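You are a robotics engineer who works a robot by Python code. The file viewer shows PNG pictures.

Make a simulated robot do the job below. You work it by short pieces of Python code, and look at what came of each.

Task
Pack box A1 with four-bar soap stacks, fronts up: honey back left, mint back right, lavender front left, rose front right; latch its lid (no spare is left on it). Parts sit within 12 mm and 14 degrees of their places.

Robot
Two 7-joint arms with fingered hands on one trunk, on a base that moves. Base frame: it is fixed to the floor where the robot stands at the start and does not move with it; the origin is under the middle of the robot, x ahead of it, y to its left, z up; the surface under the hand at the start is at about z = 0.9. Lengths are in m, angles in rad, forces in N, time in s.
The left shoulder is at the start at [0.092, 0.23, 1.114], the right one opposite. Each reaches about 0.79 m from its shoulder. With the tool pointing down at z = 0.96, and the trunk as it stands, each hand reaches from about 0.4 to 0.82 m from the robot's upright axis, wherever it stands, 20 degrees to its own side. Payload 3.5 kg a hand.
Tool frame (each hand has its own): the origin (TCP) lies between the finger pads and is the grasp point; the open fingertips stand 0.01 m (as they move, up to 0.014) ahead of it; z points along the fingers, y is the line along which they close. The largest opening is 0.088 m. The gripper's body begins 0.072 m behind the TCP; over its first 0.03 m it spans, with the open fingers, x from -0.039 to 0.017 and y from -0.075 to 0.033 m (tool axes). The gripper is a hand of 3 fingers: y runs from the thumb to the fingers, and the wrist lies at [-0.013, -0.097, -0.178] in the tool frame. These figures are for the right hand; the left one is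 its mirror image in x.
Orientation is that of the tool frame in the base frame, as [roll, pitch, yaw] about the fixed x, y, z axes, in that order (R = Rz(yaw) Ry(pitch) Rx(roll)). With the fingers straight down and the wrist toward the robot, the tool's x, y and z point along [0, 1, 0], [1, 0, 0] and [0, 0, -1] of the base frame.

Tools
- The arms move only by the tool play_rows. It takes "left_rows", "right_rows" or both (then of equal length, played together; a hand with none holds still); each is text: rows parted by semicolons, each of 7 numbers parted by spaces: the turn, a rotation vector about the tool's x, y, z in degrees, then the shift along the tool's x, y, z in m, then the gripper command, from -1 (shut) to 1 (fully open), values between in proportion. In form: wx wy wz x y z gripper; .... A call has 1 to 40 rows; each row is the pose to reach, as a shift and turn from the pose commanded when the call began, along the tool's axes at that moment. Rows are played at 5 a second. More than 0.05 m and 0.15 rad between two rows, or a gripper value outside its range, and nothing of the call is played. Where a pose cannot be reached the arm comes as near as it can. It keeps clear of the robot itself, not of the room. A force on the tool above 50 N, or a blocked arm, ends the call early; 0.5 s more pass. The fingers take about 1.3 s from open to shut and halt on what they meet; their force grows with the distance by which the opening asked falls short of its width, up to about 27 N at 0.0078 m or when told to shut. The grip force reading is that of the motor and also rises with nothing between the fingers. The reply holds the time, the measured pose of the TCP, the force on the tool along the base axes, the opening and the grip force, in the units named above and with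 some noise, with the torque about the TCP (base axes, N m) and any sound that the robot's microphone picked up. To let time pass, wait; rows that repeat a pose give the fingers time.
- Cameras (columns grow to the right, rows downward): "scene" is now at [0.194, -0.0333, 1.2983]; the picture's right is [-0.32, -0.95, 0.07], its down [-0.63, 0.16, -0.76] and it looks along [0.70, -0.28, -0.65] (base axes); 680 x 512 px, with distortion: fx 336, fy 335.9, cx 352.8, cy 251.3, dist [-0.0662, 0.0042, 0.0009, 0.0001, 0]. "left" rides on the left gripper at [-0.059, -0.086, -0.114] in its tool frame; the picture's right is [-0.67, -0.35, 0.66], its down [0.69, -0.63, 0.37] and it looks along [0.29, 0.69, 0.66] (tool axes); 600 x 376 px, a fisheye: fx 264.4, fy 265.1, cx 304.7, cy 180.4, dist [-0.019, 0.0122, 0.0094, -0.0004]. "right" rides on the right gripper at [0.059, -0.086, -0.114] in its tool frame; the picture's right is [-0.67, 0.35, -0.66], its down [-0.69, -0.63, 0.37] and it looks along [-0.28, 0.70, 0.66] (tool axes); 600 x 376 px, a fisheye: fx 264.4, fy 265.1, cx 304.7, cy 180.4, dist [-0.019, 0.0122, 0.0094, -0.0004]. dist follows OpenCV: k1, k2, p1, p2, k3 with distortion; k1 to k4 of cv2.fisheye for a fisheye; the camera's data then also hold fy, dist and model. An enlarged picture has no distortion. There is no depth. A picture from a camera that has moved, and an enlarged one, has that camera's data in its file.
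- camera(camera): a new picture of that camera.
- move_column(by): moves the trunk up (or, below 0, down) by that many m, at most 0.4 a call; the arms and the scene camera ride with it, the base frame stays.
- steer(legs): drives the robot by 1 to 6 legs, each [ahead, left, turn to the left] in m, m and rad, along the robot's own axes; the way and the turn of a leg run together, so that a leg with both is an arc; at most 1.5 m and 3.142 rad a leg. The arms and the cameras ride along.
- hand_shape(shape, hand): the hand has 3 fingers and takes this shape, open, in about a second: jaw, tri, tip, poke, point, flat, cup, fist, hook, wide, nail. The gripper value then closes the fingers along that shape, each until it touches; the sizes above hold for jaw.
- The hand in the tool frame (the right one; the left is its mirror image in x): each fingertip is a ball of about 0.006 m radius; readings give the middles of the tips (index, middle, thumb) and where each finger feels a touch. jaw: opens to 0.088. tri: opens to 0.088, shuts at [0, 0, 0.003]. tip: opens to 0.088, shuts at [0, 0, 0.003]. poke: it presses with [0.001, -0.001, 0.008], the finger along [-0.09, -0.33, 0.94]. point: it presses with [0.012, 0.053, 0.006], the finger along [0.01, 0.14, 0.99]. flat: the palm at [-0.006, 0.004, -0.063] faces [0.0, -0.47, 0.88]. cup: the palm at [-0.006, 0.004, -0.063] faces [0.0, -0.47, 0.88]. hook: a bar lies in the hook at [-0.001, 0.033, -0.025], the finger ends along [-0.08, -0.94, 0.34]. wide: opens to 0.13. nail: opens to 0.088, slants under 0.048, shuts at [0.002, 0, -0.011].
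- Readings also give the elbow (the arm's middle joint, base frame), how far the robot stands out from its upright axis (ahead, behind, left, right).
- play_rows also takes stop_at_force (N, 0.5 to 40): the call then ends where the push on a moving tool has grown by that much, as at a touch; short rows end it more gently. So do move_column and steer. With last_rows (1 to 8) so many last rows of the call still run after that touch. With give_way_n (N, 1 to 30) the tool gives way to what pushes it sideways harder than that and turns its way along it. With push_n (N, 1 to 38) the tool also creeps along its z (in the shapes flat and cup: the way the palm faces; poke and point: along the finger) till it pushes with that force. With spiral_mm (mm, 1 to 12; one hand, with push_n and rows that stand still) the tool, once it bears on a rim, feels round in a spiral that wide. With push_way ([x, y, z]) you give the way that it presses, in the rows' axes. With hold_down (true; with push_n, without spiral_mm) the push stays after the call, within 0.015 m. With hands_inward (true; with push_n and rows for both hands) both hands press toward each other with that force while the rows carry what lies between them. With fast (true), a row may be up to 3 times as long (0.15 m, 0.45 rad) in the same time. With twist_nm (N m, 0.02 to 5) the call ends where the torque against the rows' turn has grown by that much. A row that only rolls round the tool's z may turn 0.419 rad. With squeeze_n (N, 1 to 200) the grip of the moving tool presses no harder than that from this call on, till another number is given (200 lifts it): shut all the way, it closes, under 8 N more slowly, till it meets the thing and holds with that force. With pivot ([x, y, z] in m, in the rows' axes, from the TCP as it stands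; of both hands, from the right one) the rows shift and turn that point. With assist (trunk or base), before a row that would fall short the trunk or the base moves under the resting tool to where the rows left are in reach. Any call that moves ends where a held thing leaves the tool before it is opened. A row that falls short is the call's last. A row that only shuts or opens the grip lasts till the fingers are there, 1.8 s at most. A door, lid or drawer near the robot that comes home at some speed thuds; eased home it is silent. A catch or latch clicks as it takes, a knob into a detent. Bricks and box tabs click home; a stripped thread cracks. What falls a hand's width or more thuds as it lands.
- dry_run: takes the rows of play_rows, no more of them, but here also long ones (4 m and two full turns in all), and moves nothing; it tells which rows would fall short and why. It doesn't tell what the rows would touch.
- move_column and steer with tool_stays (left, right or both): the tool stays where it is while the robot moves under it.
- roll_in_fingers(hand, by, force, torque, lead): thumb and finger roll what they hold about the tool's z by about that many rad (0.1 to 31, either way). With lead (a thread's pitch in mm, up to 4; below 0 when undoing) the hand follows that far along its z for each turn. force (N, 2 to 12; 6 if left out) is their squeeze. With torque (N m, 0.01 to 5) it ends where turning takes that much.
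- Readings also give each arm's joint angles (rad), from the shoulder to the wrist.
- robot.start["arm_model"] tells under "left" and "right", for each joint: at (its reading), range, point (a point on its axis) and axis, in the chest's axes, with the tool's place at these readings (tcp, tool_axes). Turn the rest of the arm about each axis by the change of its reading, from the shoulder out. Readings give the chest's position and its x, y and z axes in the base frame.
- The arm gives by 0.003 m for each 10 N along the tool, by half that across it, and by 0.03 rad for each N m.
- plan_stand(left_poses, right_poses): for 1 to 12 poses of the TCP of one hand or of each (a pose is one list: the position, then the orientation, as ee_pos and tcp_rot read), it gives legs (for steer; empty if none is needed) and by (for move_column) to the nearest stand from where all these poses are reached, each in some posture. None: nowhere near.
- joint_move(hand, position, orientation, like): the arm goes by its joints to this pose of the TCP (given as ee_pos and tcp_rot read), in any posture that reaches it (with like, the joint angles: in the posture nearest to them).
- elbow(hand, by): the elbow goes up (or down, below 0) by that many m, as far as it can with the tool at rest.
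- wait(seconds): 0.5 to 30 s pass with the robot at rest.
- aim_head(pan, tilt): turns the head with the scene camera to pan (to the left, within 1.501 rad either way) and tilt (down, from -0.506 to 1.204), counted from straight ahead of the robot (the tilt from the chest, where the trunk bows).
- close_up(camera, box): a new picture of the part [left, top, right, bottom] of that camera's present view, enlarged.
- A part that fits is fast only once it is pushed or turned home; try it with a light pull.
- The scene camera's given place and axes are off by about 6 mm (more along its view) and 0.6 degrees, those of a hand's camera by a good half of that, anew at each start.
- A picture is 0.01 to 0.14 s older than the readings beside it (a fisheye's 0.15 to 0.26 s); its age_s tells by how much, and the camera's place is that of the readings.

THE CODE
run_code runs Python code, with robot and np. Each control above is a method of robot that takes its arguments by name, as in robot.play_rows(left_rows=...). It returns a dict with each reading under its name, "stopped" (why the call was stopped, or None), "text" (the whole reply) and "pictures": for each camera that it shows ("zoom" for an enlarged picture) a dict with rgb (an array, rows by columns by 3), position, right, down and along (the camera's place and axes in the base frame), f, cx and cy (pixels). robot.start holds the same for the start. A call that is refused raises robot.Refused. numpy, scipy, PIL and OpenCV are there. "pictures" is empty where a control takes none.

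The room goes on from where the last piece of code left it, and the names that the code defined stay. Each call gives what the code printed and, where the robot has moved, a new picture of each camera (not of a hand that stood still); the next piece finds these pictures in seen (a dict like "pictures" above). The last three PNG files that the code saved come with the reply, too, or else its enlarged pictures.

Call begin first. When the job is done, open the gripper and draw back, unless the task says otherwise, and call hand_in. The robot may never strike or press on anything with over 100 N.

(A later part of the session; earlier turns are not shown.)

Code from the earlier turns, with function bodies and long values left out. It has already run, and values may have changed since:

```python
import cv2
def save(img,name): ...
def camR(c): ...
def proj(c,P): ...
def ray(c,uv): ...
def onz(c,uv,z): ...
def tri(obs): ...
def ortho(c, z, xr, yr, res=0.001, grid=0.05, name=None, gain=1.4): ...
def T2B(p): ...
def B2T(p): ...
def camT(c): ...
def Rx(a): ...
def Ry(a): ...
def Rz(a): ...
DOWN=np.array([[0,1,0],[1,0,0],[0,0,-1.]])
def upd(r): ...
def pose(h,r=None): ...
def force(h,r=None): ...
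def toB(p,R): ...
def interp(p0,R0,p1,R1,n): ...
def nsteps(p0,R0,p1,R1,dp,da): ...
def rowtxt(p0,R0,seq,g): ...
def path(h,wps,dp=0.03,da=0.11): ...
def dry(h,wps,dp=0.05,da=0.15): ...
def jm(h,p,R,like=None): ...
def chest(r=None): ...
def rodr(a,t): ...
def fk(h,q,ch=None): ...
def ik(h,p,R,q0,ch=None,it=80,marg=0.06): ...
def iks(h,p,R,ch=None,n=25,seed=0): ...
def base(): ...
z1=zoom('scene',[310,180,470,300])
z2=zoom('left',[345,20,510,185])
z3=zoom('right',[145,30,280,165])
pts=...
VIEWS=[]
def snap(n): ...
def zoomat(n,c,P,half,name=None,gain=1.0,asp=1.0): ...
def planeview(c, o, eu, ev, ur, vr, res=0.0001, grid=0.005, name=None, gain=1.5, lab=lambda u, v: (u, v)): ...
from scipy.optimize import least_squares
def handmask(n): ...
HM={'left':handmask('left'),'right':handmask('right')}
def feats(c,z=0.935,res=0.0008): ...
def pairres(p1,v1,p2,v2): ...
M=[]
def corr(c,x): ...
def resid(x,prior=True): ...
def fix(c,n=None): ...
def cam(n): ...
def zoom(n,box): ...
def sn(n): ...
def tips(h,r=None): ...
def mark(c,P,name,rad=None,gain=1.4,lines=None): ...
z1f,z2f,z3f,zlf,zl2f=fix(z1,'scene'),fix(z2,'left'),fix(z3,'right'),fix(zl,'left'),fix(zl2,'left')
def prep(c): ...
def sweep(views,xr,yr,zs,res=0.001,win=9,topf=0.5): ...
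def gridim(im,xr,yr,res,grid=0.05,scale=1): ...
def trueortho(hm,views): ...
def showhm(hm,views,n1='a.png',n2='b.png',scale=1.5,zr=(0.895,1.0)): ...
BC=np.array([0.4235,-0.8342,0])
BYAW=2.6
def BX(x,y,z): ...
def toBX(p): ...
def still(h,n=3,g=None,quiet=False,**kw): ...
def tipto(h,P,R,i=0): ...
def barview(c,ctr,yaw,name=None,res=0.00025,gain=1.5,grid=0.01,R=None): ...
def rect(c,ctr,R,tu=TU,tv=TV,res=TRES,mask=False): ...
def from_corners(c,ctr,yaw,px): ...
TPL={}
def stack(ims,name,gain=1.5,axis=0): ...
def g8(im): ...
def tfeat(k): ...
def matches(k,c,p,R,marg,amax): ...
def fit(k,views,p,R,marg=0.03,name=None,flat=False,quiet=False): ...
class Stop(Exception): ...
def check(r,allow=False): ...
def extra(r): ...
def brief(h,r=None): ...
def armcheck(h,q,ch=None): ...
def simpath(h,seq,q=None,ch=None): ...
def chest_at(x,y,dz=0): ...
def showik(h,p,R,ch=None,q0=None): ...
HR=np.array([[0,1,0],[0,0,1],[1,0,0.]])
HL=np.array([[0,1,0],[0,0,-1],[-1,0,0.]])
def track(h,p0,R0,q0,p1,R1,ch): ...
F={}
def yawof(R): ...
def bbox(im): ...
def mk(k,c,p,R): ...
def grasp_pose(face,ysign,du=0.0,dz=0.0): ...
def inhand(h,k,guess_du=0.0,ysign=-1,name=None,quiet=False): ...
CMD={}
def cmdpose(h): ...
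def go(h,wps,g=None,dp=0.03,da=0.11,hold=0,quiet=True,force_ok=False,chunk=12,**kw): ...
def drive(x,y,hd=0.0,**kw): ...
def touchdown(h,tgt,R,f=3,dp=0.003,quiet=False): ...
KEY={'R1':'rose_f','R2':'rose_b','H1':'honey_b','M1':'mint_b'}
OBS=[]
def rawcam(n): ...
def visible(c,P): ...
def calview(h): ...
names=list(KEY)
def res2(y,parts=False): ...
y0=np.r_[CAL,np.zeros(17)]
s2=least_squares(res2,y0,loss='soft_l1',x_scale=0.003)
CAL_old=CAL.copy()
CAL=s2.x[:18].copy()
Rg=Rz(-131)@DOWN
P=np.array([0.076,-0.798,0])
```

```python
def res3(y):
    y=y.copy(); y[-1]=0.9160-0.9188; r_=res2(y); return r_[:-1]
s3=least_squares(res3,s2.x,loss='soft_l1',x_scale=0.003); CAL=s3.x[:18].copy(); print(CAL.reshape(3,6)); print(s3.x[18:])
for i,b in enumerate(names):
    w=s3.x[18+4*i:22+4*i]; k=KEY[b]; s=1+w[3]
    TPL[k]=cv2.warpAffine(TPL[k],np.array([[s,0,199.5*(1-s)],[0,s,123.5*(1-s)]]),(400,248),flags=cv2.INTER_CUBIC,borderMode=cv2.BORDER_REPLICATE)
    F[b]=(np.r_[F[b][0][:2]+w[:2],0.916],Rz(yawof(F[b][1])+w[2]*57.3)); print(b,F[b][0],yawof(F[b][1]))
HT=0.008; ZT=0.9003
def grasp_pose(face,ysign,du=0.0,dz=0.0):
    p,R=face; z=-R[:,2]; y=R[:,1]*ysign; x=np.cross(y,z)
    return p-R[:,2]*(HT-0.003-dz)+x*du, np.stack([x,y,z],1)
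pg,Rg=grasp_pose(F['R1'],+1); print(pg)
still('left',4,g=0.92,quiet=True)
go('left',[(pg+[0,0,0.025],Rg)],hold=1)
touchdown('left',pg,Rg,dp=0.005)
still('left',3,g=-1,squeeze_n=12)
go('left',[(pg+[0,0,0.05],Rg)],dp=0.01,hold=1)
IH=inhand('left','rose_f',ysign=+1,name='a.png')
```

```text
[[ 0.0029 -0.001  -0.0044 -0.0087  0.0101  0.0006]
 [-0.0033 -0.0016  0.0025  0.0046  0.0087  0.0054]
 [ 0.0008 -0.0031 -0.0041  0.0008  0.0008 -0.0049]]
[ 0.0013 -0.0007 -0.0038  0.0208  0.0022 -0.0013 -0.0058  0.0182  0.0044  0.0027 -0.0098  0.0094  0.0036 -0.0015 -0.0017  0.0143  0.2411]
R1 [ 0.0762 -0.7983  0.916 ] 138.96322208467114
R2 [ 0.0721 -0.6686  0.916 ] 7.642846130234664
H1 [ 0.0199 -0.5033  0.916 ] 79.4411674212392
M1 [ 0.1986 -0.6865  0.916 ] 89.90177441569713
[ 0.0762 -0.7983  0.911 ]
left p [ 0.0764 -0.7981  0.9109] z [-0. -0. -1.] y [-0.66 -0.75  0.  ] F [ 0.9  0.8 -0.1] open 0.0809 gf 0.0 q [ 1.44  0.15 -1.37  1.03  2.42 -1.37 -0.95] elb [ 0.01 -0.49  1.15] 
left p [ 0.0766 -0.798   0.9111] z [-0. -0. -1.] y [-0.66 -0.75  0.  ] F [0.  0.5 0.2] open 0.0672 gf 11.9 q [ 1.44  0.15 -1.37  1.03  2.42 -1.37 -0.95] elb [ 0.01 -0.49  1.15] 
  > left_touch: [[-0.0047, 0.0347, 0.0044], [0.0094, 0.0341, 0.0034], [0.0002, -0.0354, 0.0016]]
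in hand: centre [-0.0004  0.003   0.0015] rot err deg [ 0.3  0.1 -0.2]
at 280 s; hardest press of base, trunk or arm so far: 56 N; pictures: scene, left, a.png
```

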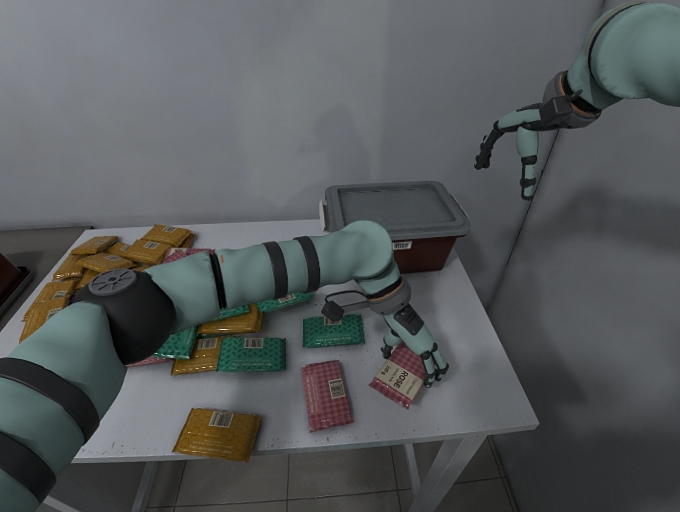

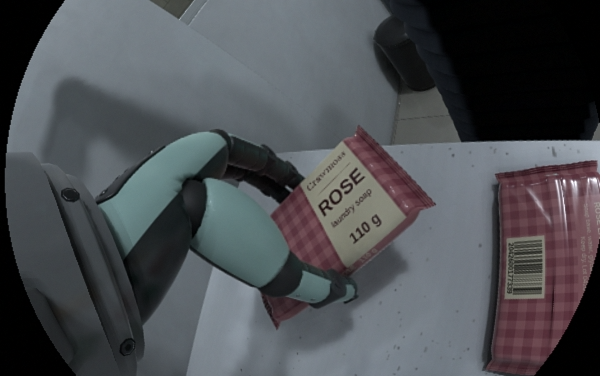

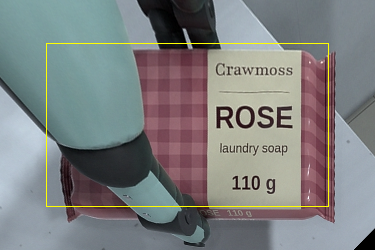

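```python
tg=np.array([0.197,-0.6855,0.911+0.016])
go('left',[([0.14,-0.72,1.01],Rz(-70)@DOWN),(tg+[0,0,0.05],DOWN),(tg+[0,0,0.012],DOWN)],hold=1,quiet=False)
touchdown('left',tg-[0,0,0.003],DOWN,f=2.5)
still('left',4,g=0.9)
go('left',[(tg+[0,0,0.05],DOWN)],dp=0.01)
go('left',[([0.17,-0.35,1.2],Rz(-30)@DOWN)],quiet=False)
c=cam('scene'); F['R1']=fit('rose_f',[zoomat('scene',c,tg,55)],tg+[0,0,0.005],Rz(-90),flat=True,name='a.png')
z=zoomat('scene',c,BX(0,0,1.0),75,'b.png',1.8,asp=1.33)
```

```text
left p [ 0.1979 -0.6862  0.9394] z [ 0.    0.01 -1.  ] y [ 1. -0.  0.] F [ 0.2 -0.2 -1.1] open 0.0669 gf 12.0 q [ 1.89  0.39 -1.98  1.55  1.37 -1.09  2.15] elb [ 0.02 -0.45  1.29] 
  > left_touch: [[-0.0051, 0.0343, 0.0042], [0.0092, 0.0345, 0.0031], [-0.0001, -0.035, 0.0035]]
left p [ 0.1986 -0.6866  0.9275] z [ 0.  0. -1.] y [1. 0. 0.] F [ 0.5 -1.   0.1] open 0.0663 gf 12.7 q [ 1.86  0.36 -2.    1.53  1.35 -1.07  2.17] elb [ 0.02 -0.46  1.28] STOP stopped in row 6 (left hand): the force on the tool changed by as much as was asked; the c
  > left_touch: [[-0.0046, 0.0335, 0.0039], [0.0093, 0.0342, 0.0032], [0.0009, -0.0353, 0.0029]]
left p [ 0.1986 -0.6866  0.9274] z [ 0.  0. -1.] y [1. 0. 0.] F [-0.7 -0.4 -0.4] open 0.0807 gf 0.0 q [ 1.86  0.36 -2.    1.53  1.35 -1.07  2.17] elb [ 0.02 -0.46  1.28] 
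left p [ 0.1661 -0.3488  1.2004] z [-0. -0. -1.] y [ 0.87 -0.5   0.  ] F [-1.7  0.5  0.5] open 0.0807 gf 0.1 q [ 2.11  1.61 -1.82  1.76  2.32 -1.12  0.27] elb [-0.18 -0.18  1.36] 
rose_f face [ 0.1977 -0.6879  0.9321] yaw -89.4 n [-0.  0.  1.] matches [503] rms mm 0.04
at 295 s; hardest press of base, trunk or arm so far: 56 N; pictures: scene, left, a.png, b.png
```

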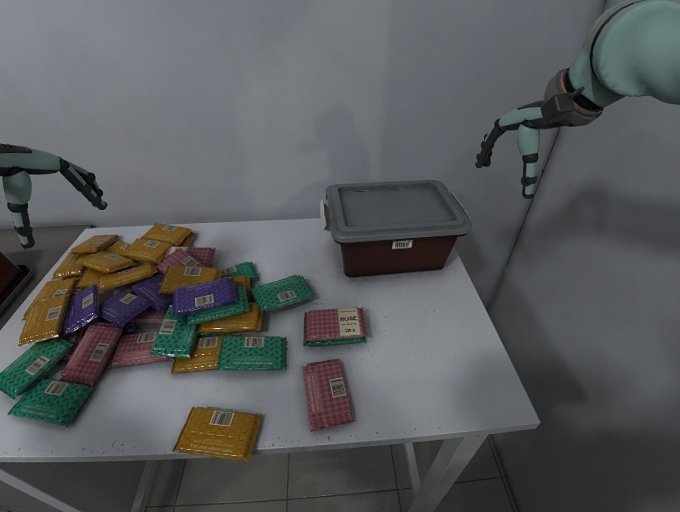

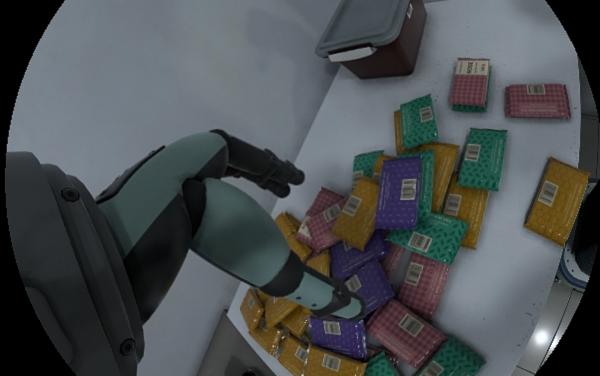

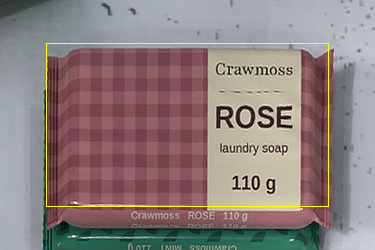

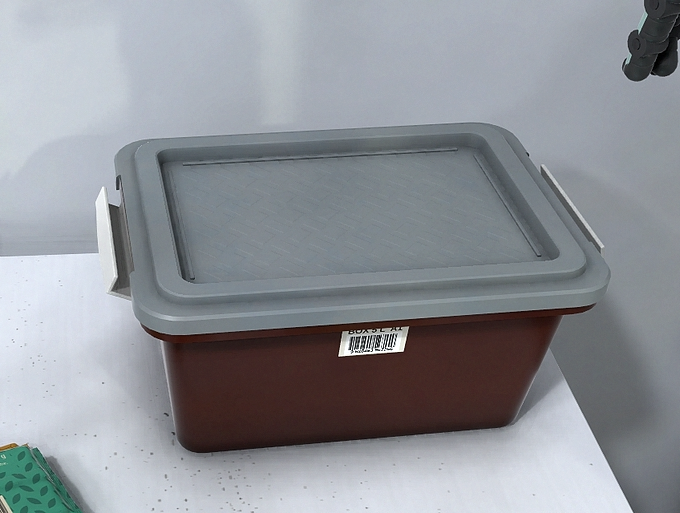

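```python
drive(-0.30,-0.665)
Rlid=Rz(BYAW)@Ry(-18)@DOWN
go('right',[(BX(-0.08,-0.02,1.14),Rz(BYAW)@Ry(15)@DOWN)],g=0.2,quiet=False); ca=cam('right')
za=zoomat('right',ca,BX(-0.08,0.08,1.035),90)
go('right',[(BX(-0.16,0.02,1.10),Rz(BYAW)@Ry(-25)@DOWN)],quiet=False); cb=cam('right')
zb=zoomat('right',cb,BX(-0.09,0.09,1.035),90)
ex,ey=Rz(BYAW)[:,0],Rz(BYAW)[:,1]
def boxview(c,z,name=None,xr=(-0.13,0.13),yr=(-0.18,0.18),res=0.0004,grid=0.02,gain=1.8):
    return planeview(c,BX(0,0,z),-Rz(BYAW)[:,1],Rz(BYAW)[:,0],yr,xr,res=res,grid=grid,name=name,gain=gain)
boxview(ca,1.045,'a.png'); save(np.clip(za['rgb']*1.6,0,255),'b.png'); save(np.clip(zb['rgb']*1.6,0,255),'c.png')
```

```text
base [-0.2976 -0.6632  0.0053] None [0.597, 0.257, 0.562, 0.54]
right p [ 0.3432 -0.8588  1.1402] z [-0.26 -0.02 -0.97] y [ 0.97  0.05 -0.26] F [-0.5  0.   0.4] open 0.0524 gf 0.1 q [ 1.88  0.83 -1.65  0.99  2.22 -1.45  0.91] elb [ 0.03 -0.99  1.33] 
right p [ 0.261  -0.8217  1.1018] z [ 0.43  0.02 -0.9 ] y [0.9  0.04 0.43] F [ 0.  -0.2  0. ] open 0.0525 gf 0.1 q [ 1.83  1.17 -1.78  2.1   0.87 -1.24  2.12] elb [-0.03 -1.08  1.33]
at 301 s; hardest press of base, trunk or arm so far: 56 N; pictures: scene, right, left, a.png, b.png, c.png
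```

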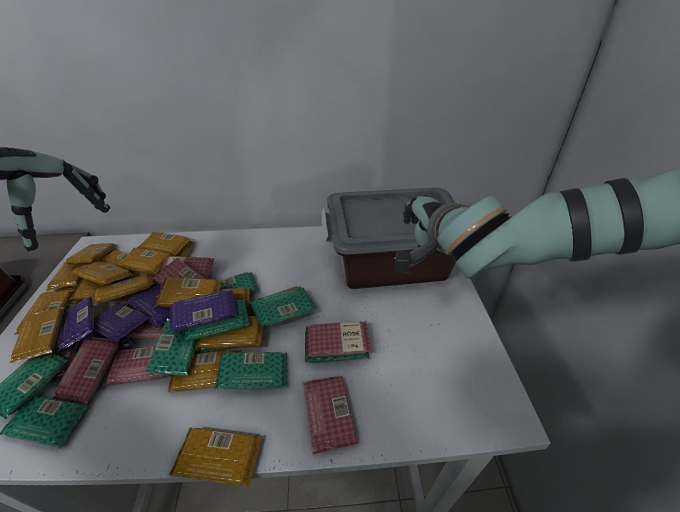

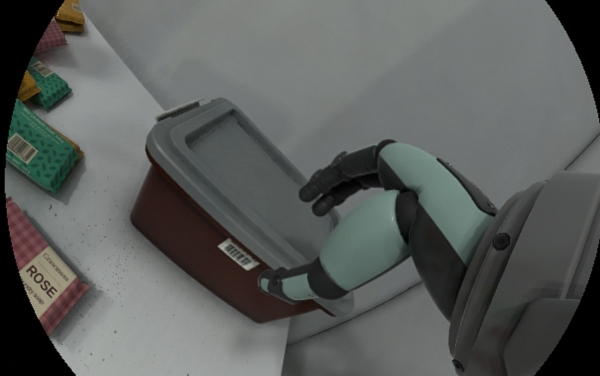

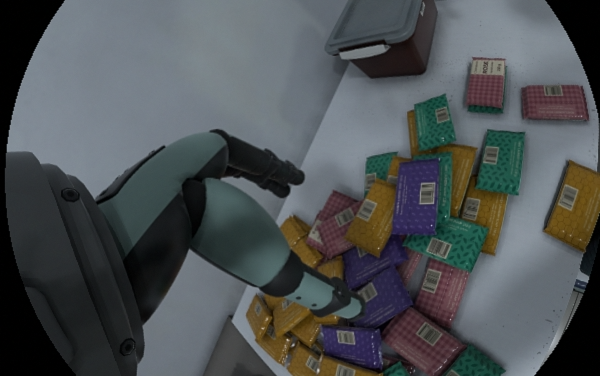

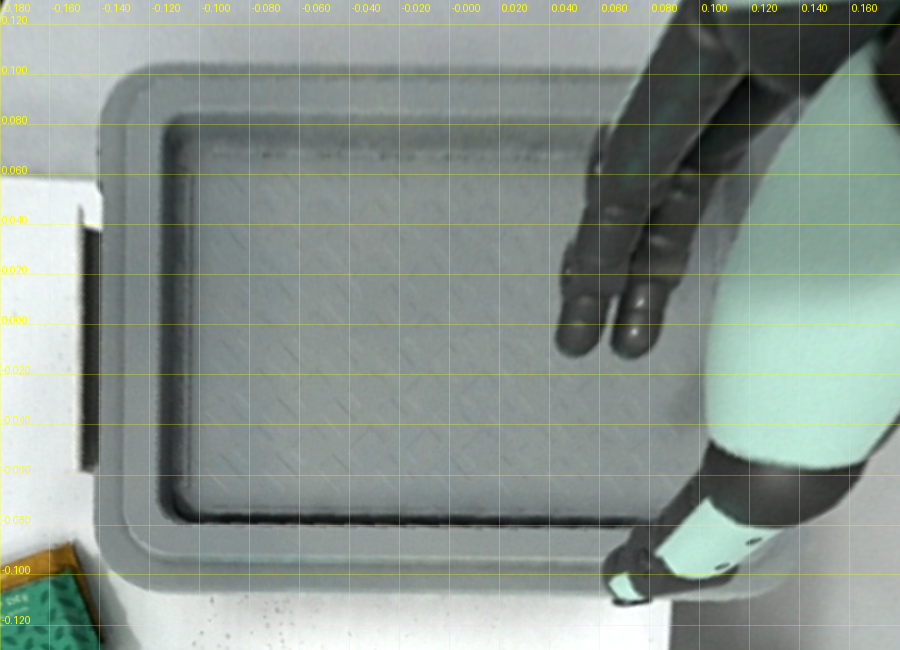

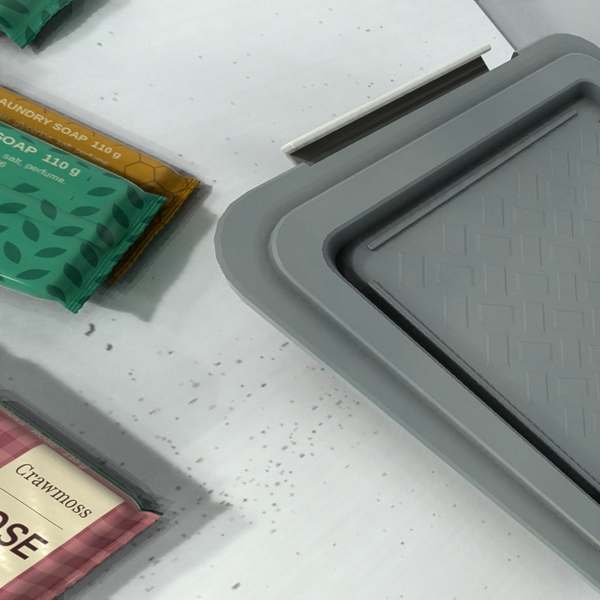

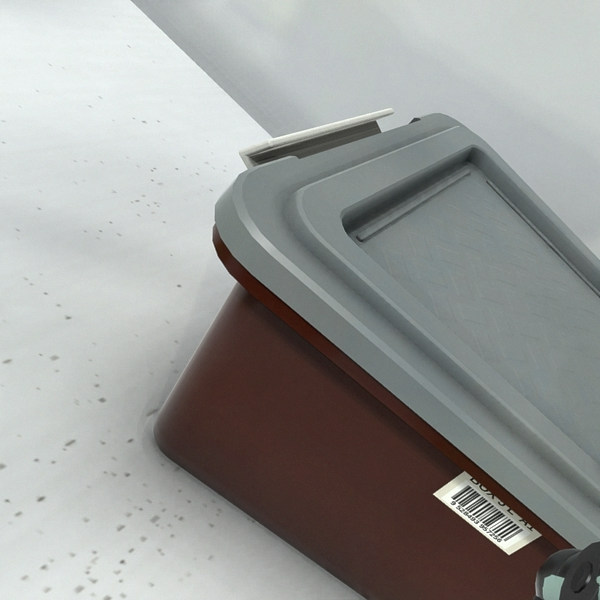

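```python
def xz_line(obs):
    # edges parallel to the box's y axis: intersect in the x-z plane
    A=[];b=[]
    for c,uv in obs:
        p=toBX(c['position']); v=ray(c,uv)[0]@Rz(BYAW); n=np.array([-v[2],v[0]]); n/=np.linalg.norm(n); A.append(n); b.append(n@p[[0,2]])
    return np.linalg.lstsq(np.array(A),np.array(b),rcond=None)[0]
I1=planeview(za,BX(0,0,1.04),-ey,ex,(-0.10,-0.04),(-0.125,-0.06),res=0.00015,grid=0.005,gain=1.8)
I2=planeview(zb,BX(0,0,1.04),-ey,ex,(-0.10,-0.04),(-0.125,-0.06),res=0.00015,grid=0.005,gain=1.8)
stack([np.array(I1),np.array(I2)],'a.png',1,1)
planeview(zb,BX(-0.1065,0,0),-ey,[0,0,1],(-0.12,0.0),(0.99,1.07),res=0.00015,grid=0.005,gain=1.8,name='b.png')
print(toBX(za['position']),toBX(zb['position']))
```

```text
[-0.1362  0.0399  1.2762] [-0.2914  0.0823  1.1723]
at 301 s; hardest press of base, trunk or arm so far: 56 N; pictures: a.png, b.png
```

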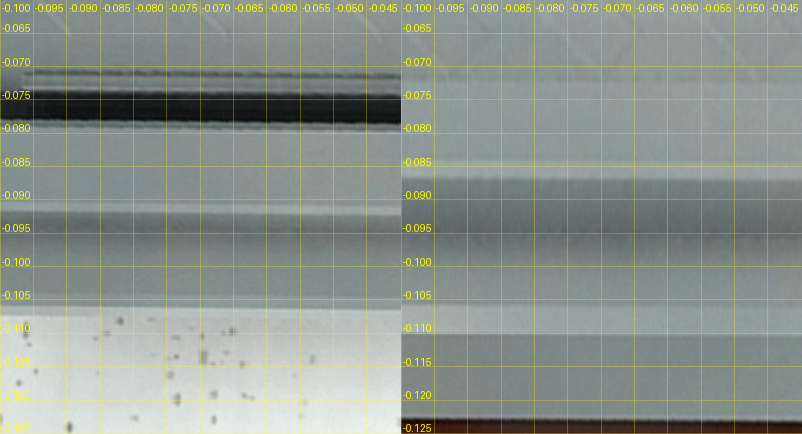

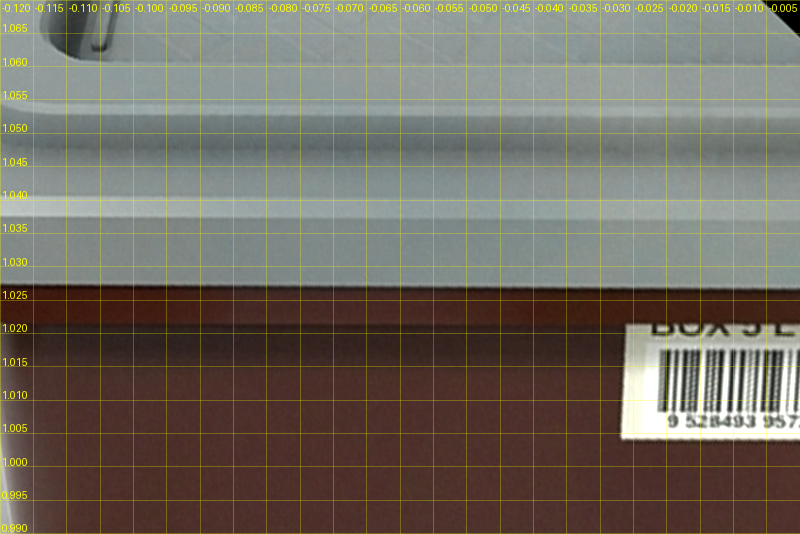

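```python
Rlid=Rz(BYAW)@Ry(-11)@DOWN; pl=BX(-0.0934,0.001,1.0395)
go('right',[(pl+[0,0,0.04],Rlid),(pl+[0,0,0.015],Rlid)],g=0.0,hold=1,quiet=False)
touchdown('right',pl-[0,0,0.006],Rlid,f=2.5,dp=0.002); print(toBX(tips('right')))
p,R=pose('right'); go('right',[(p+[0,0,0.002],Rlid)],hold=1)
still('right',3,g=-1,squeeze_n=20); print(toBX(tips('right')), toBX(pose('right')[0]))
LIDGRIP=pose('right')
go('right',[(LIDGRIP[0]+[0,0,0.02],Rlid)],dp=0.004,stop_at_force=7,hold=2,quiet=False)
c=cam('scene'); z=zoomat('scene',c,BX(0,0,1.0),75,'b.png',1.8,asp=1.33)
```

```text
right p [ 0.3294 -0.8379  1.0562] z [ 0.19  0.01 -0.98] y [0.98 0.04 0.19] F [ 0.4 -0.7  0.1] open 0.0434 gf 0.0 q [ 1.84  1.01 -1.86  1.65  1.21 -0.89  1.63] elb [ 0.01 -1.04  1.32] 
right p [ 0.3295 -0.8374  1.0385] z [ 0.19  0.01 -0.98] y [0.98 0.04 0.19] F [0.7 0.9 1.4] open 0.0435 gf 0.0 q [ 1.8   1.   -1.86  1.64  1.16 -0.88  1.67] elb [ 0.01 -1.04  1.31] STOP stopped in row 12 (right hand): the force on the tool changed by as much as was asked; the
  > right_touch: [-, [-0.0089, 0.0269, 0.0099], -]
[[-0.0665  0.0055  1.0413]
 [-0.0662 -0.0077  1.0411]
 [-0.1216  0.0016  1.0313]]
right p [ 0.3306 -0.8372  1.043 ] z [ 0.19  0.01 -0.98] y [0.98 0.05 0.19] F [ 0.  -0.2  1.5] open 0.0214 gf 20.3 q [ 1.81  1.   -1.85  1.64  1.17 -0.88  1.65] elb [ 0.01 -1.04  1.31] 
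  > right_touch: [[0.0041, 0.0135, 0.0028], [-0.0085, 0.0139, 0.0036], [-0.0003, -0.0141, 0.0031]]
[[-0.0758  0.0054  1.0434]
 [-0.0753 -0.009   1.0437]
 [-0.1107  0.0013  1.0377]] [-0.0929  0.0012  1.043 ]
right p [ 0.3305 -0.8376  1.0622] z [ 0.19  0.01 -0.98] y [0.98 0.05 0.19] F [-0.3 -0.2 -0.6] open 0.0211 gf 20.2 q [ 1.85  1.02 -1.85  1.64  1.24 -0.89  1.6 ] elb [ 0.01 -1.04  1.32] 
  > right_touch: [[0.0039, 0.0133, 0.0025], [-0.0089, 0.0146, 0.0031], [0.0003, -0.0143, 0.0034]]
at 310 s; hardest press of base, trunk or arm so far: 56 N; pictures: scene, right, b.png
```

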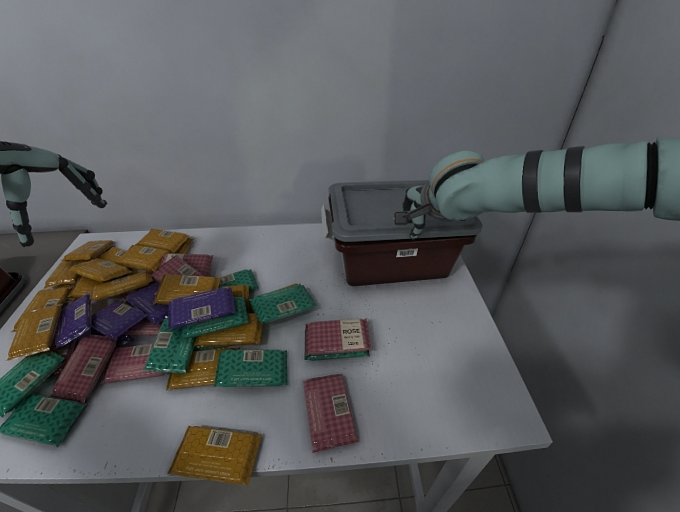

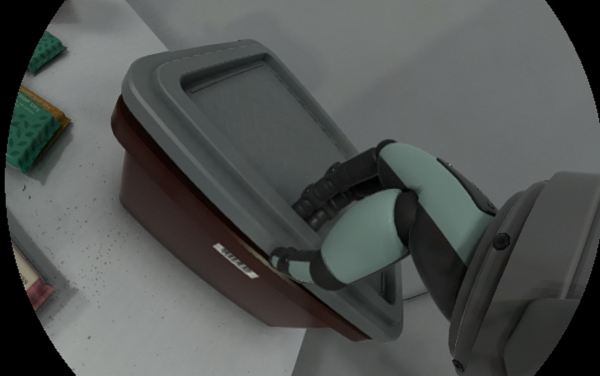

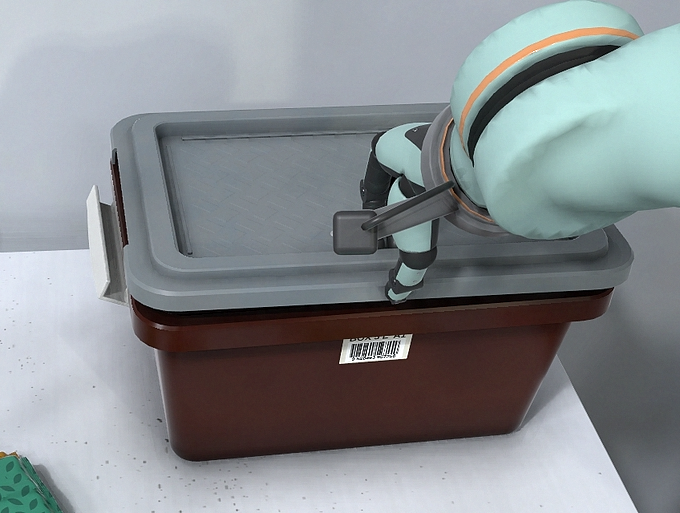

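```python
touchdown('right',LIDGRIP[0]-[0,0,0.001],Rlid,f=3,dp=0.003)
still('right',3,g=-0.15)
touchdown('right',BX(-0.0932,0.001,1.039),Rlid,f=3,dp=0.001); print(toBX(tips('right')))
still('right',3,g=-1,squeeze_n=20); print(toBX(tips('right')), toBX(pose('right')[0]))
LIDGRIP=pose('right')
go('right',[(LIDGRIP[0]+[0,0,0.05],Rlid)],dp=0.005,stop_at_force=7,hold=2,quiet=False)
r=upd(robot.wait(seconds=1)); brief('right'); print(r['right_wrist_torque'])
c=cam('scene'); z=zoomat('scene',c,BX(0,0,1.03),75,'b.png',1.8,asp=1.33)
```

```text
right p [ 0.3288 -0.8377  1.0448] z [ 0.19  0.01 -0.98] y [0.98 0.04 0.19] F [-0.2 -0.1  2.4] open 0.0211 gf 20.1 q [ 1.81  1.01 -1.84  1.64  1.18 -0.9   1.65] elb [ 0.01 -1.05  1.31] STOP stopped in row 7 (right hand): the force on the tool changed by as much as was asked; the 
  > right_touch: [[0.0053, 0.0127, 0.0024], [-0.0102, 0.0138, 0.0073], [0.0, -0.0161, 0.0034]]
right p [ 0.3308 -0.8378  1.0448] z [ 0.19  0.01 -0.98] y [0.98 0.04 0.19] F [ 1.  -0.3 -0.2] open 0.0375 gf 0.1 q [ 1.8   1.   -1.84  1.64  1.18 -0.89  1.65] elb [ 0.01 -1.05  1.31] 
right p [ 0.3292 -0.8382  1.0415] z [ 0.19  0.01 -0.98] y [0.98 0.05 0.19] F [0.8 0.4 1.7] open 0.0379 gf 0.1 q [ 1.8   1.01 -1.84  1.64  1.16 -0.88  1.65] elb [ 0.01 -1.05  1.31] STOP stopped in row 6 (right hand): the force on the tool changed by as much as was asked; the 
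  > right_touch: [[0.0085, 0.0264, 0.0105], [-0.0072, 0.0237, 0.0097], -]
[[-0.0698  0.0061  1.0429]
 [-0.0693 -0.0086  1.0435]
 [-0.1189  0.0009  1.033 ]]
right p [ 0.3299 -0.8366  1.0425] z [ 0.2   0.01 -0.98] y [0.98 0.05 0.2 ] F [-0.2  0.8  4.2] open 0.0211 gf 20.0 q [ 1.8   1.   -1.84  1.64  1.16 -0.89  1.65] elb [ 0.01 -1.05  1.31] 
  > right_touch: [[0.0059, 0.0139, 0.0049], [-0.0097, 0.013, 0.0035], [-0.0004, -0.0156, 0.004]]
[[-0.0774  0.0074  1.0425]
 [-0.0767 -0.0064  1.0434]
 [-0.1103  0.0016  1.036 ]] [-0.0936  0.0019  1.0425]
right p [ 0.3303 -0.8356  1.09  ] z [ 0.19  0.01 -0.98] y [0.98 0.04 0.19] F [-0.5  0.  -0.7] open 0.0204 gf 20.2 q [ 1.89  1.04 -1.82  1.64  1.34 -0.94  1.54] elb [-0.   -1.05  1.33] 
  > right_touch: [[0.0042, 0.015, 0.0028], [-0.0093, 0.0135, 0.0031], [-0.0009, -0.0139, 0.0034]]
right p [ 0.3303 -0.8356  1.0898] z [ 0.18  0.01 -0.98] y [0.98 0.04 0.18] F [-0.  -0.6 -1.3] open 0.0204 gf 20.3 q [ 1.89  1.04 -1.82  1.64  1.34 -0.94  1.54] elb [-0.   -1.05  1.33] 
[0.07, 0.08, 0.02]
at 320 s; hardest press of base, trunk or arm so far: 56 N; pictures: scene, right, b.png
```

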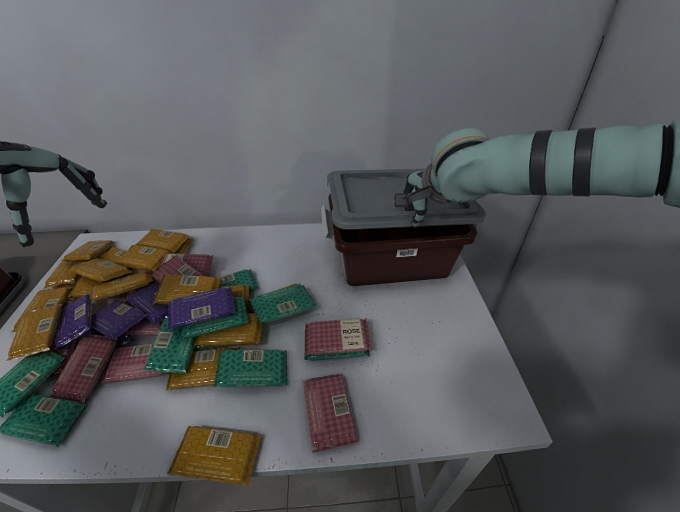

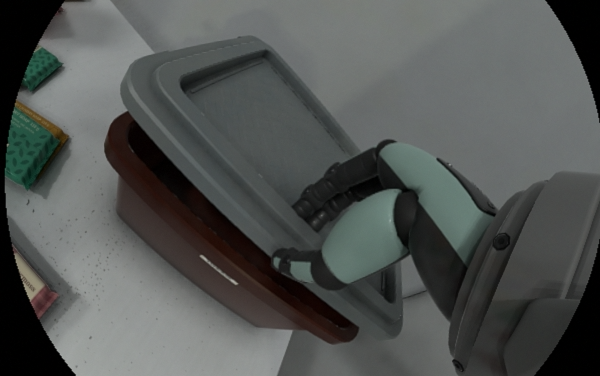

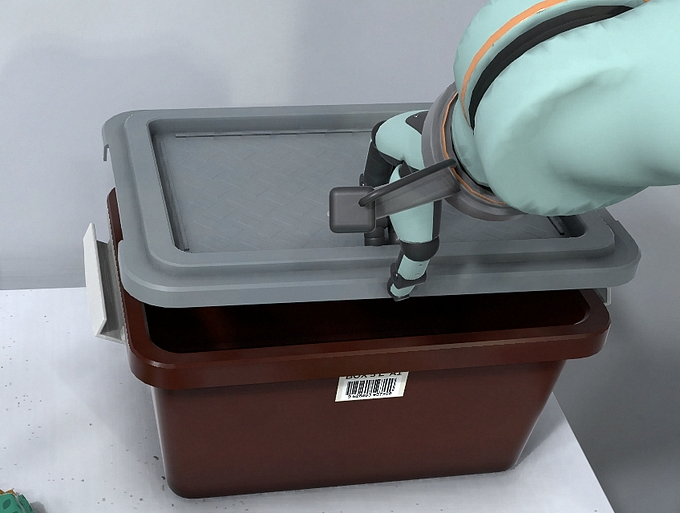

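```python
drive(-0.42,-0.665)
LP=np.array([0.080,-0.915,0.916]); Rlid0=Ry(-11)@DOWN
go('right',[([LP[0],LP[1],1.09],Rlid0)],dp=0.02,quiet=False)
go('right',[(LP+[0,0,0.025],Rlid0)],dp=0.02,hold=1,quiet=False)
```

```text
base [-0.4196 -0.6642  0.0053] None [0.67, 0.245, 0.563, 0.462]
  > right_touch: [[0.0047, 0.0132, 0.0032], [-0.0093, 0.0148, 0.0026], [-0.0011, -0.0138, 0.0031]]
right p [ 0.0802 -0.9148  1.0906] z [ 0.19  0.   -0.98] y [0.98 0.   0.19] F [-0.   0.8 -0.2] open 0.0205 gf 20.1 q [ 1.93  1.5  -1.87  2.22  1.18 -1.08  1.75] elb [-0.22 -1.14  1.34] 
  > right_touch: [[0.0037, 0.0145, 0.0034], [-0.0092, 0.0136, 0.0032], [-0.0009, -0.0141, 0.003]]
right p [ 0.0811 -0.9143  0.9399] z [ 0.19  0.   -0.98] y [0.98 0.   0.19] F [ 0.9  0.8 -2.3] open 0.0208 gf 20.3 q [ 1.52  1.3  -1.89  2.13  0.64 -1.05  2.1 ] elb [-0.17 -1.13  1.26] 
  > right_touch: [[0.0029, 0.0142, 0.0039], [-0.0087, 0.0138, 0.0026], [-0.001, -0.0134, 0.0035]]
at 327 s; hardest press of base, trunk or arm so far: 56 N; pictures: scene, right, left
```

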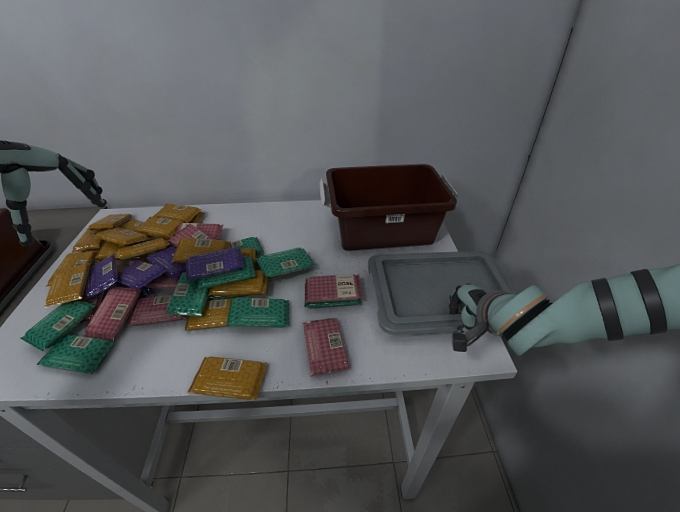

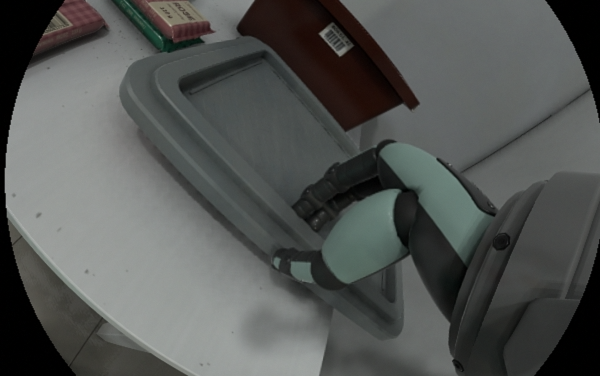

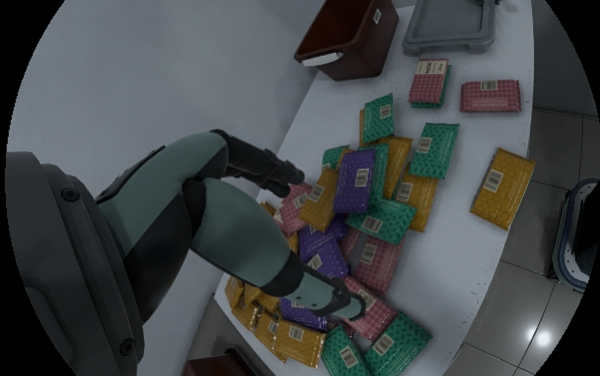

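```python
LP[1]=-0.910
go('right',[(LP+[0,0,0.02],Rlid0)],dp=0.02)
touchdown('right',LP-[0,0,0.004],Rlid0,f=3,dp=0.003)
LIDPUT=pose('right')
still('right',4,g=0.0)
go('right',[(LIDPUT[0]+[0,0,0.04],Rlid0)],dp=0.008)
go('right',[([0.13,-0.90,1.17],DOWN)],g=1.0,quiet=False)
drive(-0.25,-0.64)
upd(robot.aim_head(pan=-0.15,tilt=0.65))
```

```text
right p [ 0.0819 -0.9089  0.9153] z [ 0.19 -0.   -0.98] y [0.98 0.   0.19] F [-0.5 -0.5 -0.2] open 0.0208 gf 19.8 q [ 1.45  1.24 -1.89  2.08  0.56 -1.07  2.16] elb [-0.16 -1.12  1.25] STOP stopped in row 8 (right hand): the force on the tool changed by as much as was asked; the 
  > right_touch: [[0.0034, 0.014, 0.0032], [-0.0088, 0.014, 0.0076], [0.0002, -0.0142, 0.0031]]
right p [ 0.0823 -0.9092  0.9153] z [ 0.19 -0.   -0.98] y [ 0.98 -0.    0.19] F [-0.8 -0.3  1.1] open 0.0444 gf 0.1 q [ 1.45  1.23 -1.88  2.08  0.57 -1.07  2.16] elb [-0.16 -1.12  1.25] 
  > right_touch: [-, -, [0.0032, -0.0327, 0.0107]]
right p [ 0.1297 -0.8997  1.1724] z [-0.  0. -1.] y [ 1.    0.01 -0.  ] F [0.  0.5 0.9] open 0.0817 gf 0.0 q [ 2.1   1.32 -1.84  1.8   1.84 -1.18  1.3 ] elb [-0.19 -1.1   1.38] 
base [-0.2501 -0.6386  0.0153] None [0.61, 0.253, 0.563, 0.513]
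at 340 s; hardest press of base, trunk or arm so far: 56 N; pictures: scene, right, left
```

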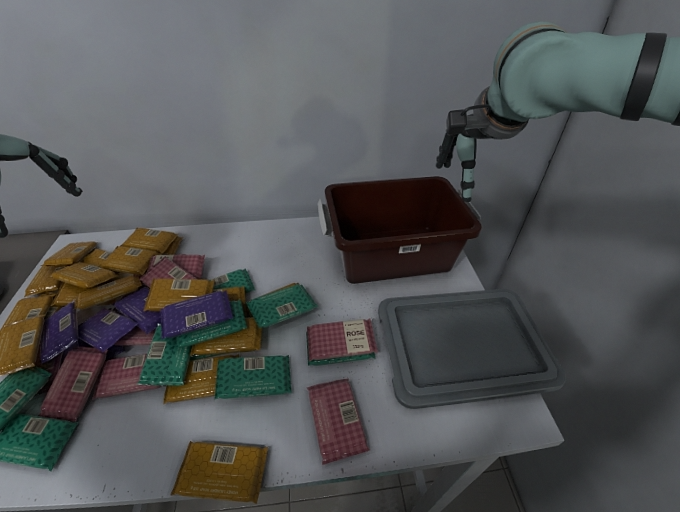

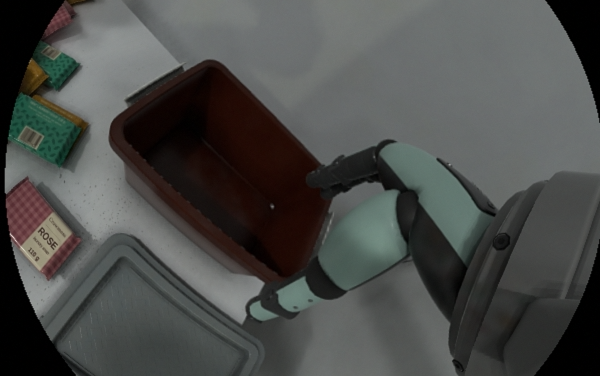

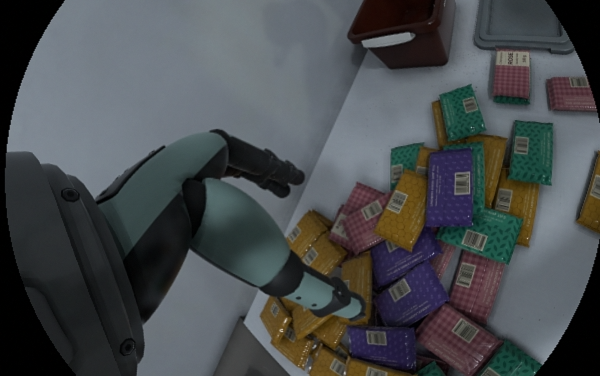

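```python
LOOK=(BX(-0.005,-0.105,1.09),Rz(BYAW)@Ry(15)@DOWN)
go('right',[(LOOK[0]+[0,0,0.03],LOOK[1]),LOOK],hold=1,quiet=False)
c=cam('right'); print(toBX(c['position'])); cbx=c
boxview(c,1.036,'a.png',gain=2.5); boxview(c,0.904,'b.png',gain=4)
```

```text
right p [ 0.4229 -0.9388  1.089 ] z [-0.26 -0.01 -0.97] y [ 0.96  0.05 -0.26] F [-1.1 -0.2 -0.5] open 0.0817 gf 0.0 q [ 1.72  0.81 -1.66  0.64  2.3  -1.38  0.52] elb [ 0.08 -0.98  1.28] 
[-0.0575 -0.0427  1.2266]
at 345 s; hardest press of base, trunk or arm so far: 56 N; pictures: scene, right, a.png, b.png
```

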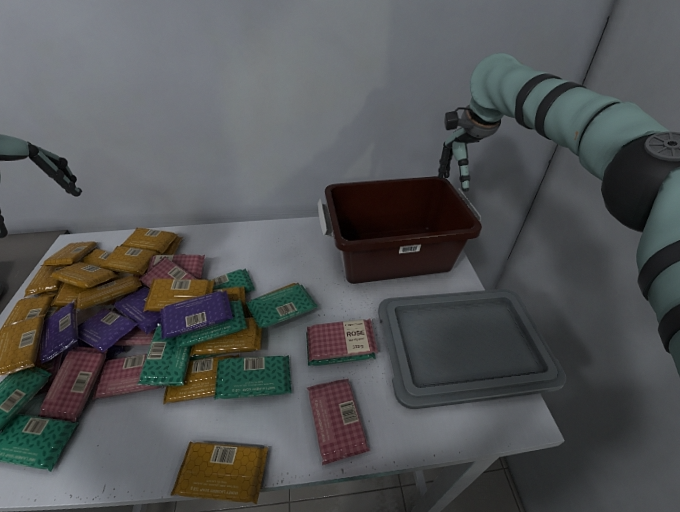

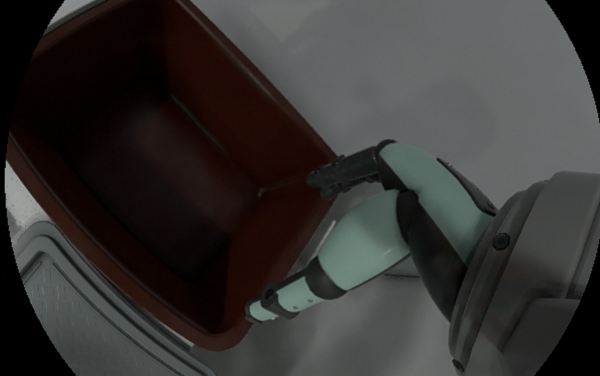

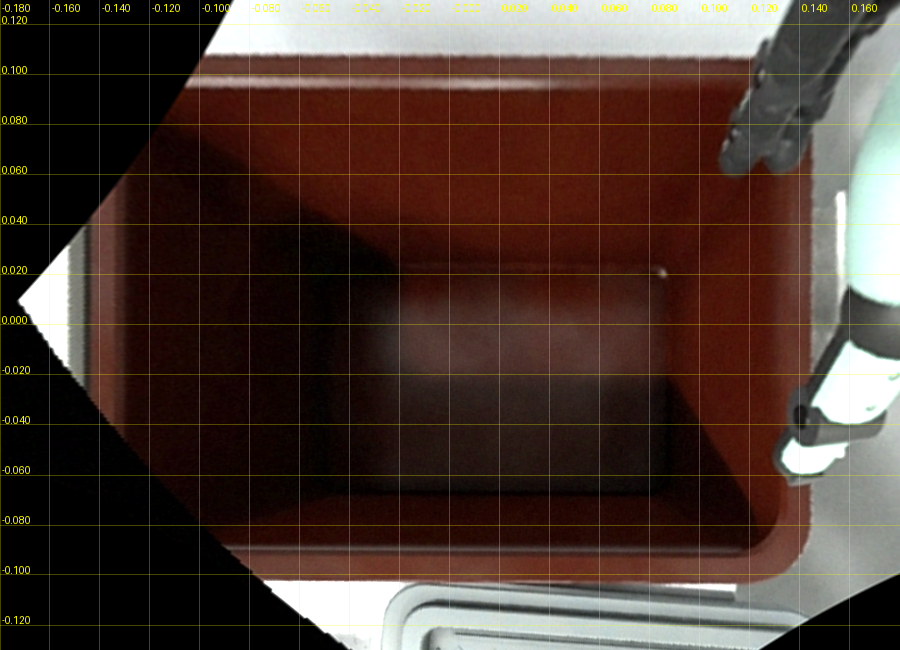

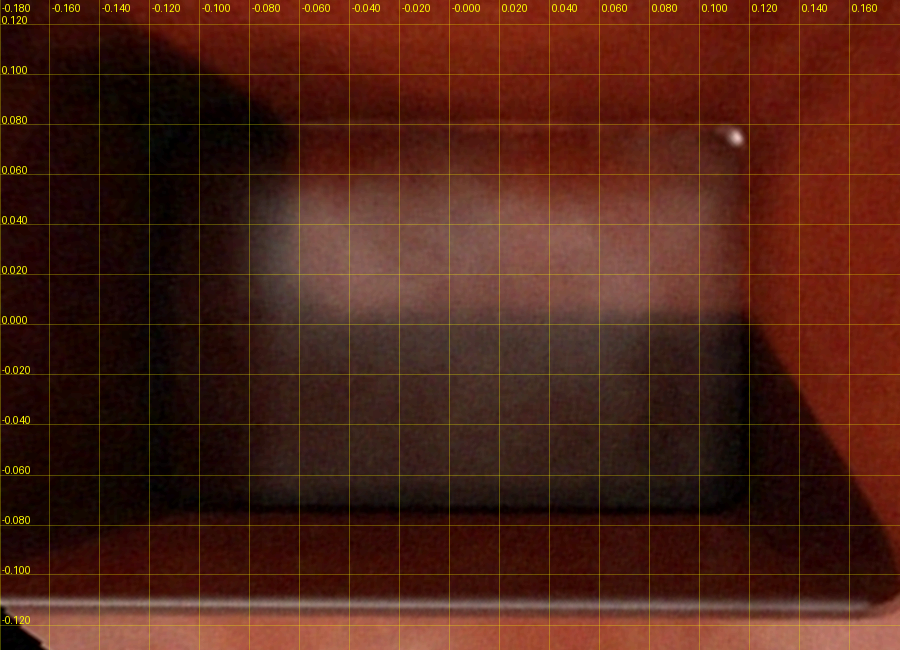

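```python
BC=BC+Rz(BYAW)@np.array([0.002,0,0])
go('right',[([0.28,-0.90,1.22],DOWN)])
drive(-0.40,-0.64)
def locate(h,k,face,flat=False,name=None,marg=0.015,scene=False):
    vs=[]
    for n in ([h,'scene'] if scene else [h]):
        c=cam(n); half=np.clip(0.08*c['f']/np.linalg.norm(face[0]-c['position']),45,140); vs.append(zoomat(n,c,face[0],half))
    return fit(k,vs,*face,flat=flat,name=name,marg=marg)
pg,Rg=grasp_pose(F['H1'],-1,du=-0.019)
go('left',[(pg+[0,0,0.16],Rg),(pg-Rg[:,2]*0.07-Rg[:,0]*0.02,Rg)],g=0.92,hold=1,quiet=False)
f=locate('left','honey_b',F['H1'],flat=True,name='a.png'); print(F['H1'][0])
```

```text
base [-0.4028 -0.6417  0.0073] None [0.592, 0.237, 0.562, 0.527]
left p [ 0.0172 -0.5416  0.9837] z [-0.  0. -1.] y [ 0.98 -0.19 -0.01] F [ 0.4 -0.4  0. ] open 0.081 gf 0.1 q [ 1.89  0.93 -1.96  2.27  1.11 -1.2   2.2 ] elb [-0.09 -0.28  1.33] 
honey_b face [ 0.0201 -0.5028  0.9186] yaw 79.4 n [0. 0. 1.] matches [337] rms mm 0.03
[ 0.0199 -0.5033  0.916 ]
at 356 s; hardest press of base, trunk or arm so far: 56 N; pictures: scene, right, left, a.png
```

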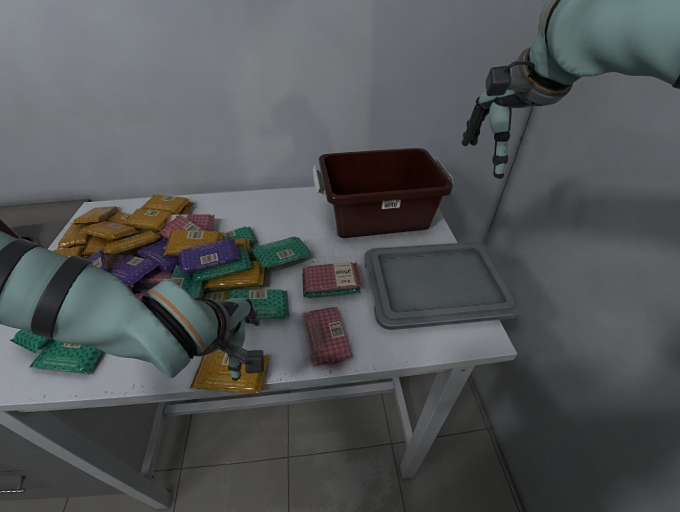

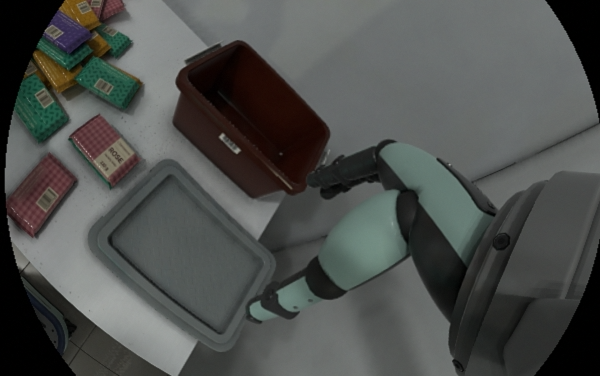

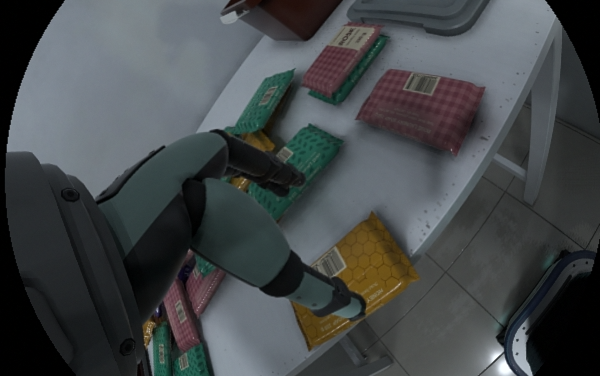

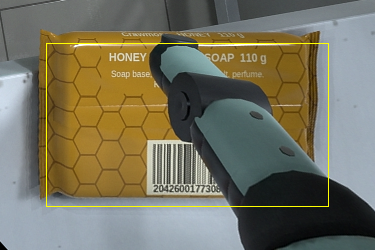

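```python
def pick(h,pg,Rg,g=0.92,up=0.06,pre=0.03,liftdir=None,sq=12):
    go(h,[(pg-Rg[:,2]*pre,Rg)],g=g,hold=1)
    r=go(h,[(pg,Rg)],dp=0.005,stop_at_force=3)
    miss=(pg-pose(h)[0])@Rg[:,2]
    if r['stopped']: print('touch on the way in, short by %.4f'%miss); extra(r)
    if miss>0.004: brief(h); raise Stop()
    r=still(h,3,g=-1,squeeze_n=sq,quiet=True); check(r); brief(h); extra(r)
    if not 0.062<r[h+'_opening']<0.074: raise Stop()
    d_=np.array([0,0,1.]) if liftdir is None else np.asarray(liftdir)
    r=go(h,[(pose(h)[0]+d_*up,Rg)],dp=0.008,hold=1); brief(h); extra(r)
    if not 0.062<r[h+'_opening']<0.074: raise Stop()
pick('left',pg,Rg)
IH=inhand('left','honey_b',guess_du=-0.019,name='a.png')
Q=Ry(20)
def hpoint():
    b=base(); return np.array([b[0]+0.52,b[1],1.23])
H=hpoint(); RA=Q@HL; RB=Q@HR
print(simpath('left',path('left',[([0.08,-0.50,1.12],Rg),(H+[0,0.08,0],RA)])))
print(simpath('right',path('right',[(H+[0,-0.12,0],RB)])))
```

```text
left p [ 0.0162 -0.5212  0.9106] z [-0.   -0.01 -1.  ] y [ 0.98 -0.18 -0.  ] F [ 0.4  0.7 -0.5] open 0.0662 gf 11.6 q [ 1.69  0.9  -2.01  2.22  0.85 -1.2   2.28] elb [-0.08 -0.26  1.27] 
  > left_touch: [[-0.0041, 0.0358, 0.0033], [0.0089, 0.0359, 0.0035], [0.0005, -0.0328, 0.0029]]
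left p [ 0.013  -0.5197  0.9689] z [-0.  0. -1.] y [ 0.98 -0.18 -0.  ] F [ 0.   0.4 -1.7] open 0.0675 gf 12.2 q [ 1.84  0.99 -1.98  2.3   1.03 -1.2   2.2 ] elb [-0.1  -0.26  1.31] 
  > left_touch: [[-0.0054, 0.0361, 0.0036], [0.0096, 0.0358, 0.0027], [0.0004, -0.0331, 0.003]]
in hand: centre [0.0183 0.0055 0.0001] rot err deg [-0.1 -3.8 -1. ]
(array([ 1.6269,  1.3308, -1.489 ,  1.9678,  2.2838, -0.0387,  1.3465]), [])
(array([ 1.4473,  1.4645, -1.3169,  1.9679,  2.7506, -0.1783,  0.9043]), [])
at 367 s; hardest press of base, trunk or arm so far: 56 N; pictures: scene, left, a.png
```

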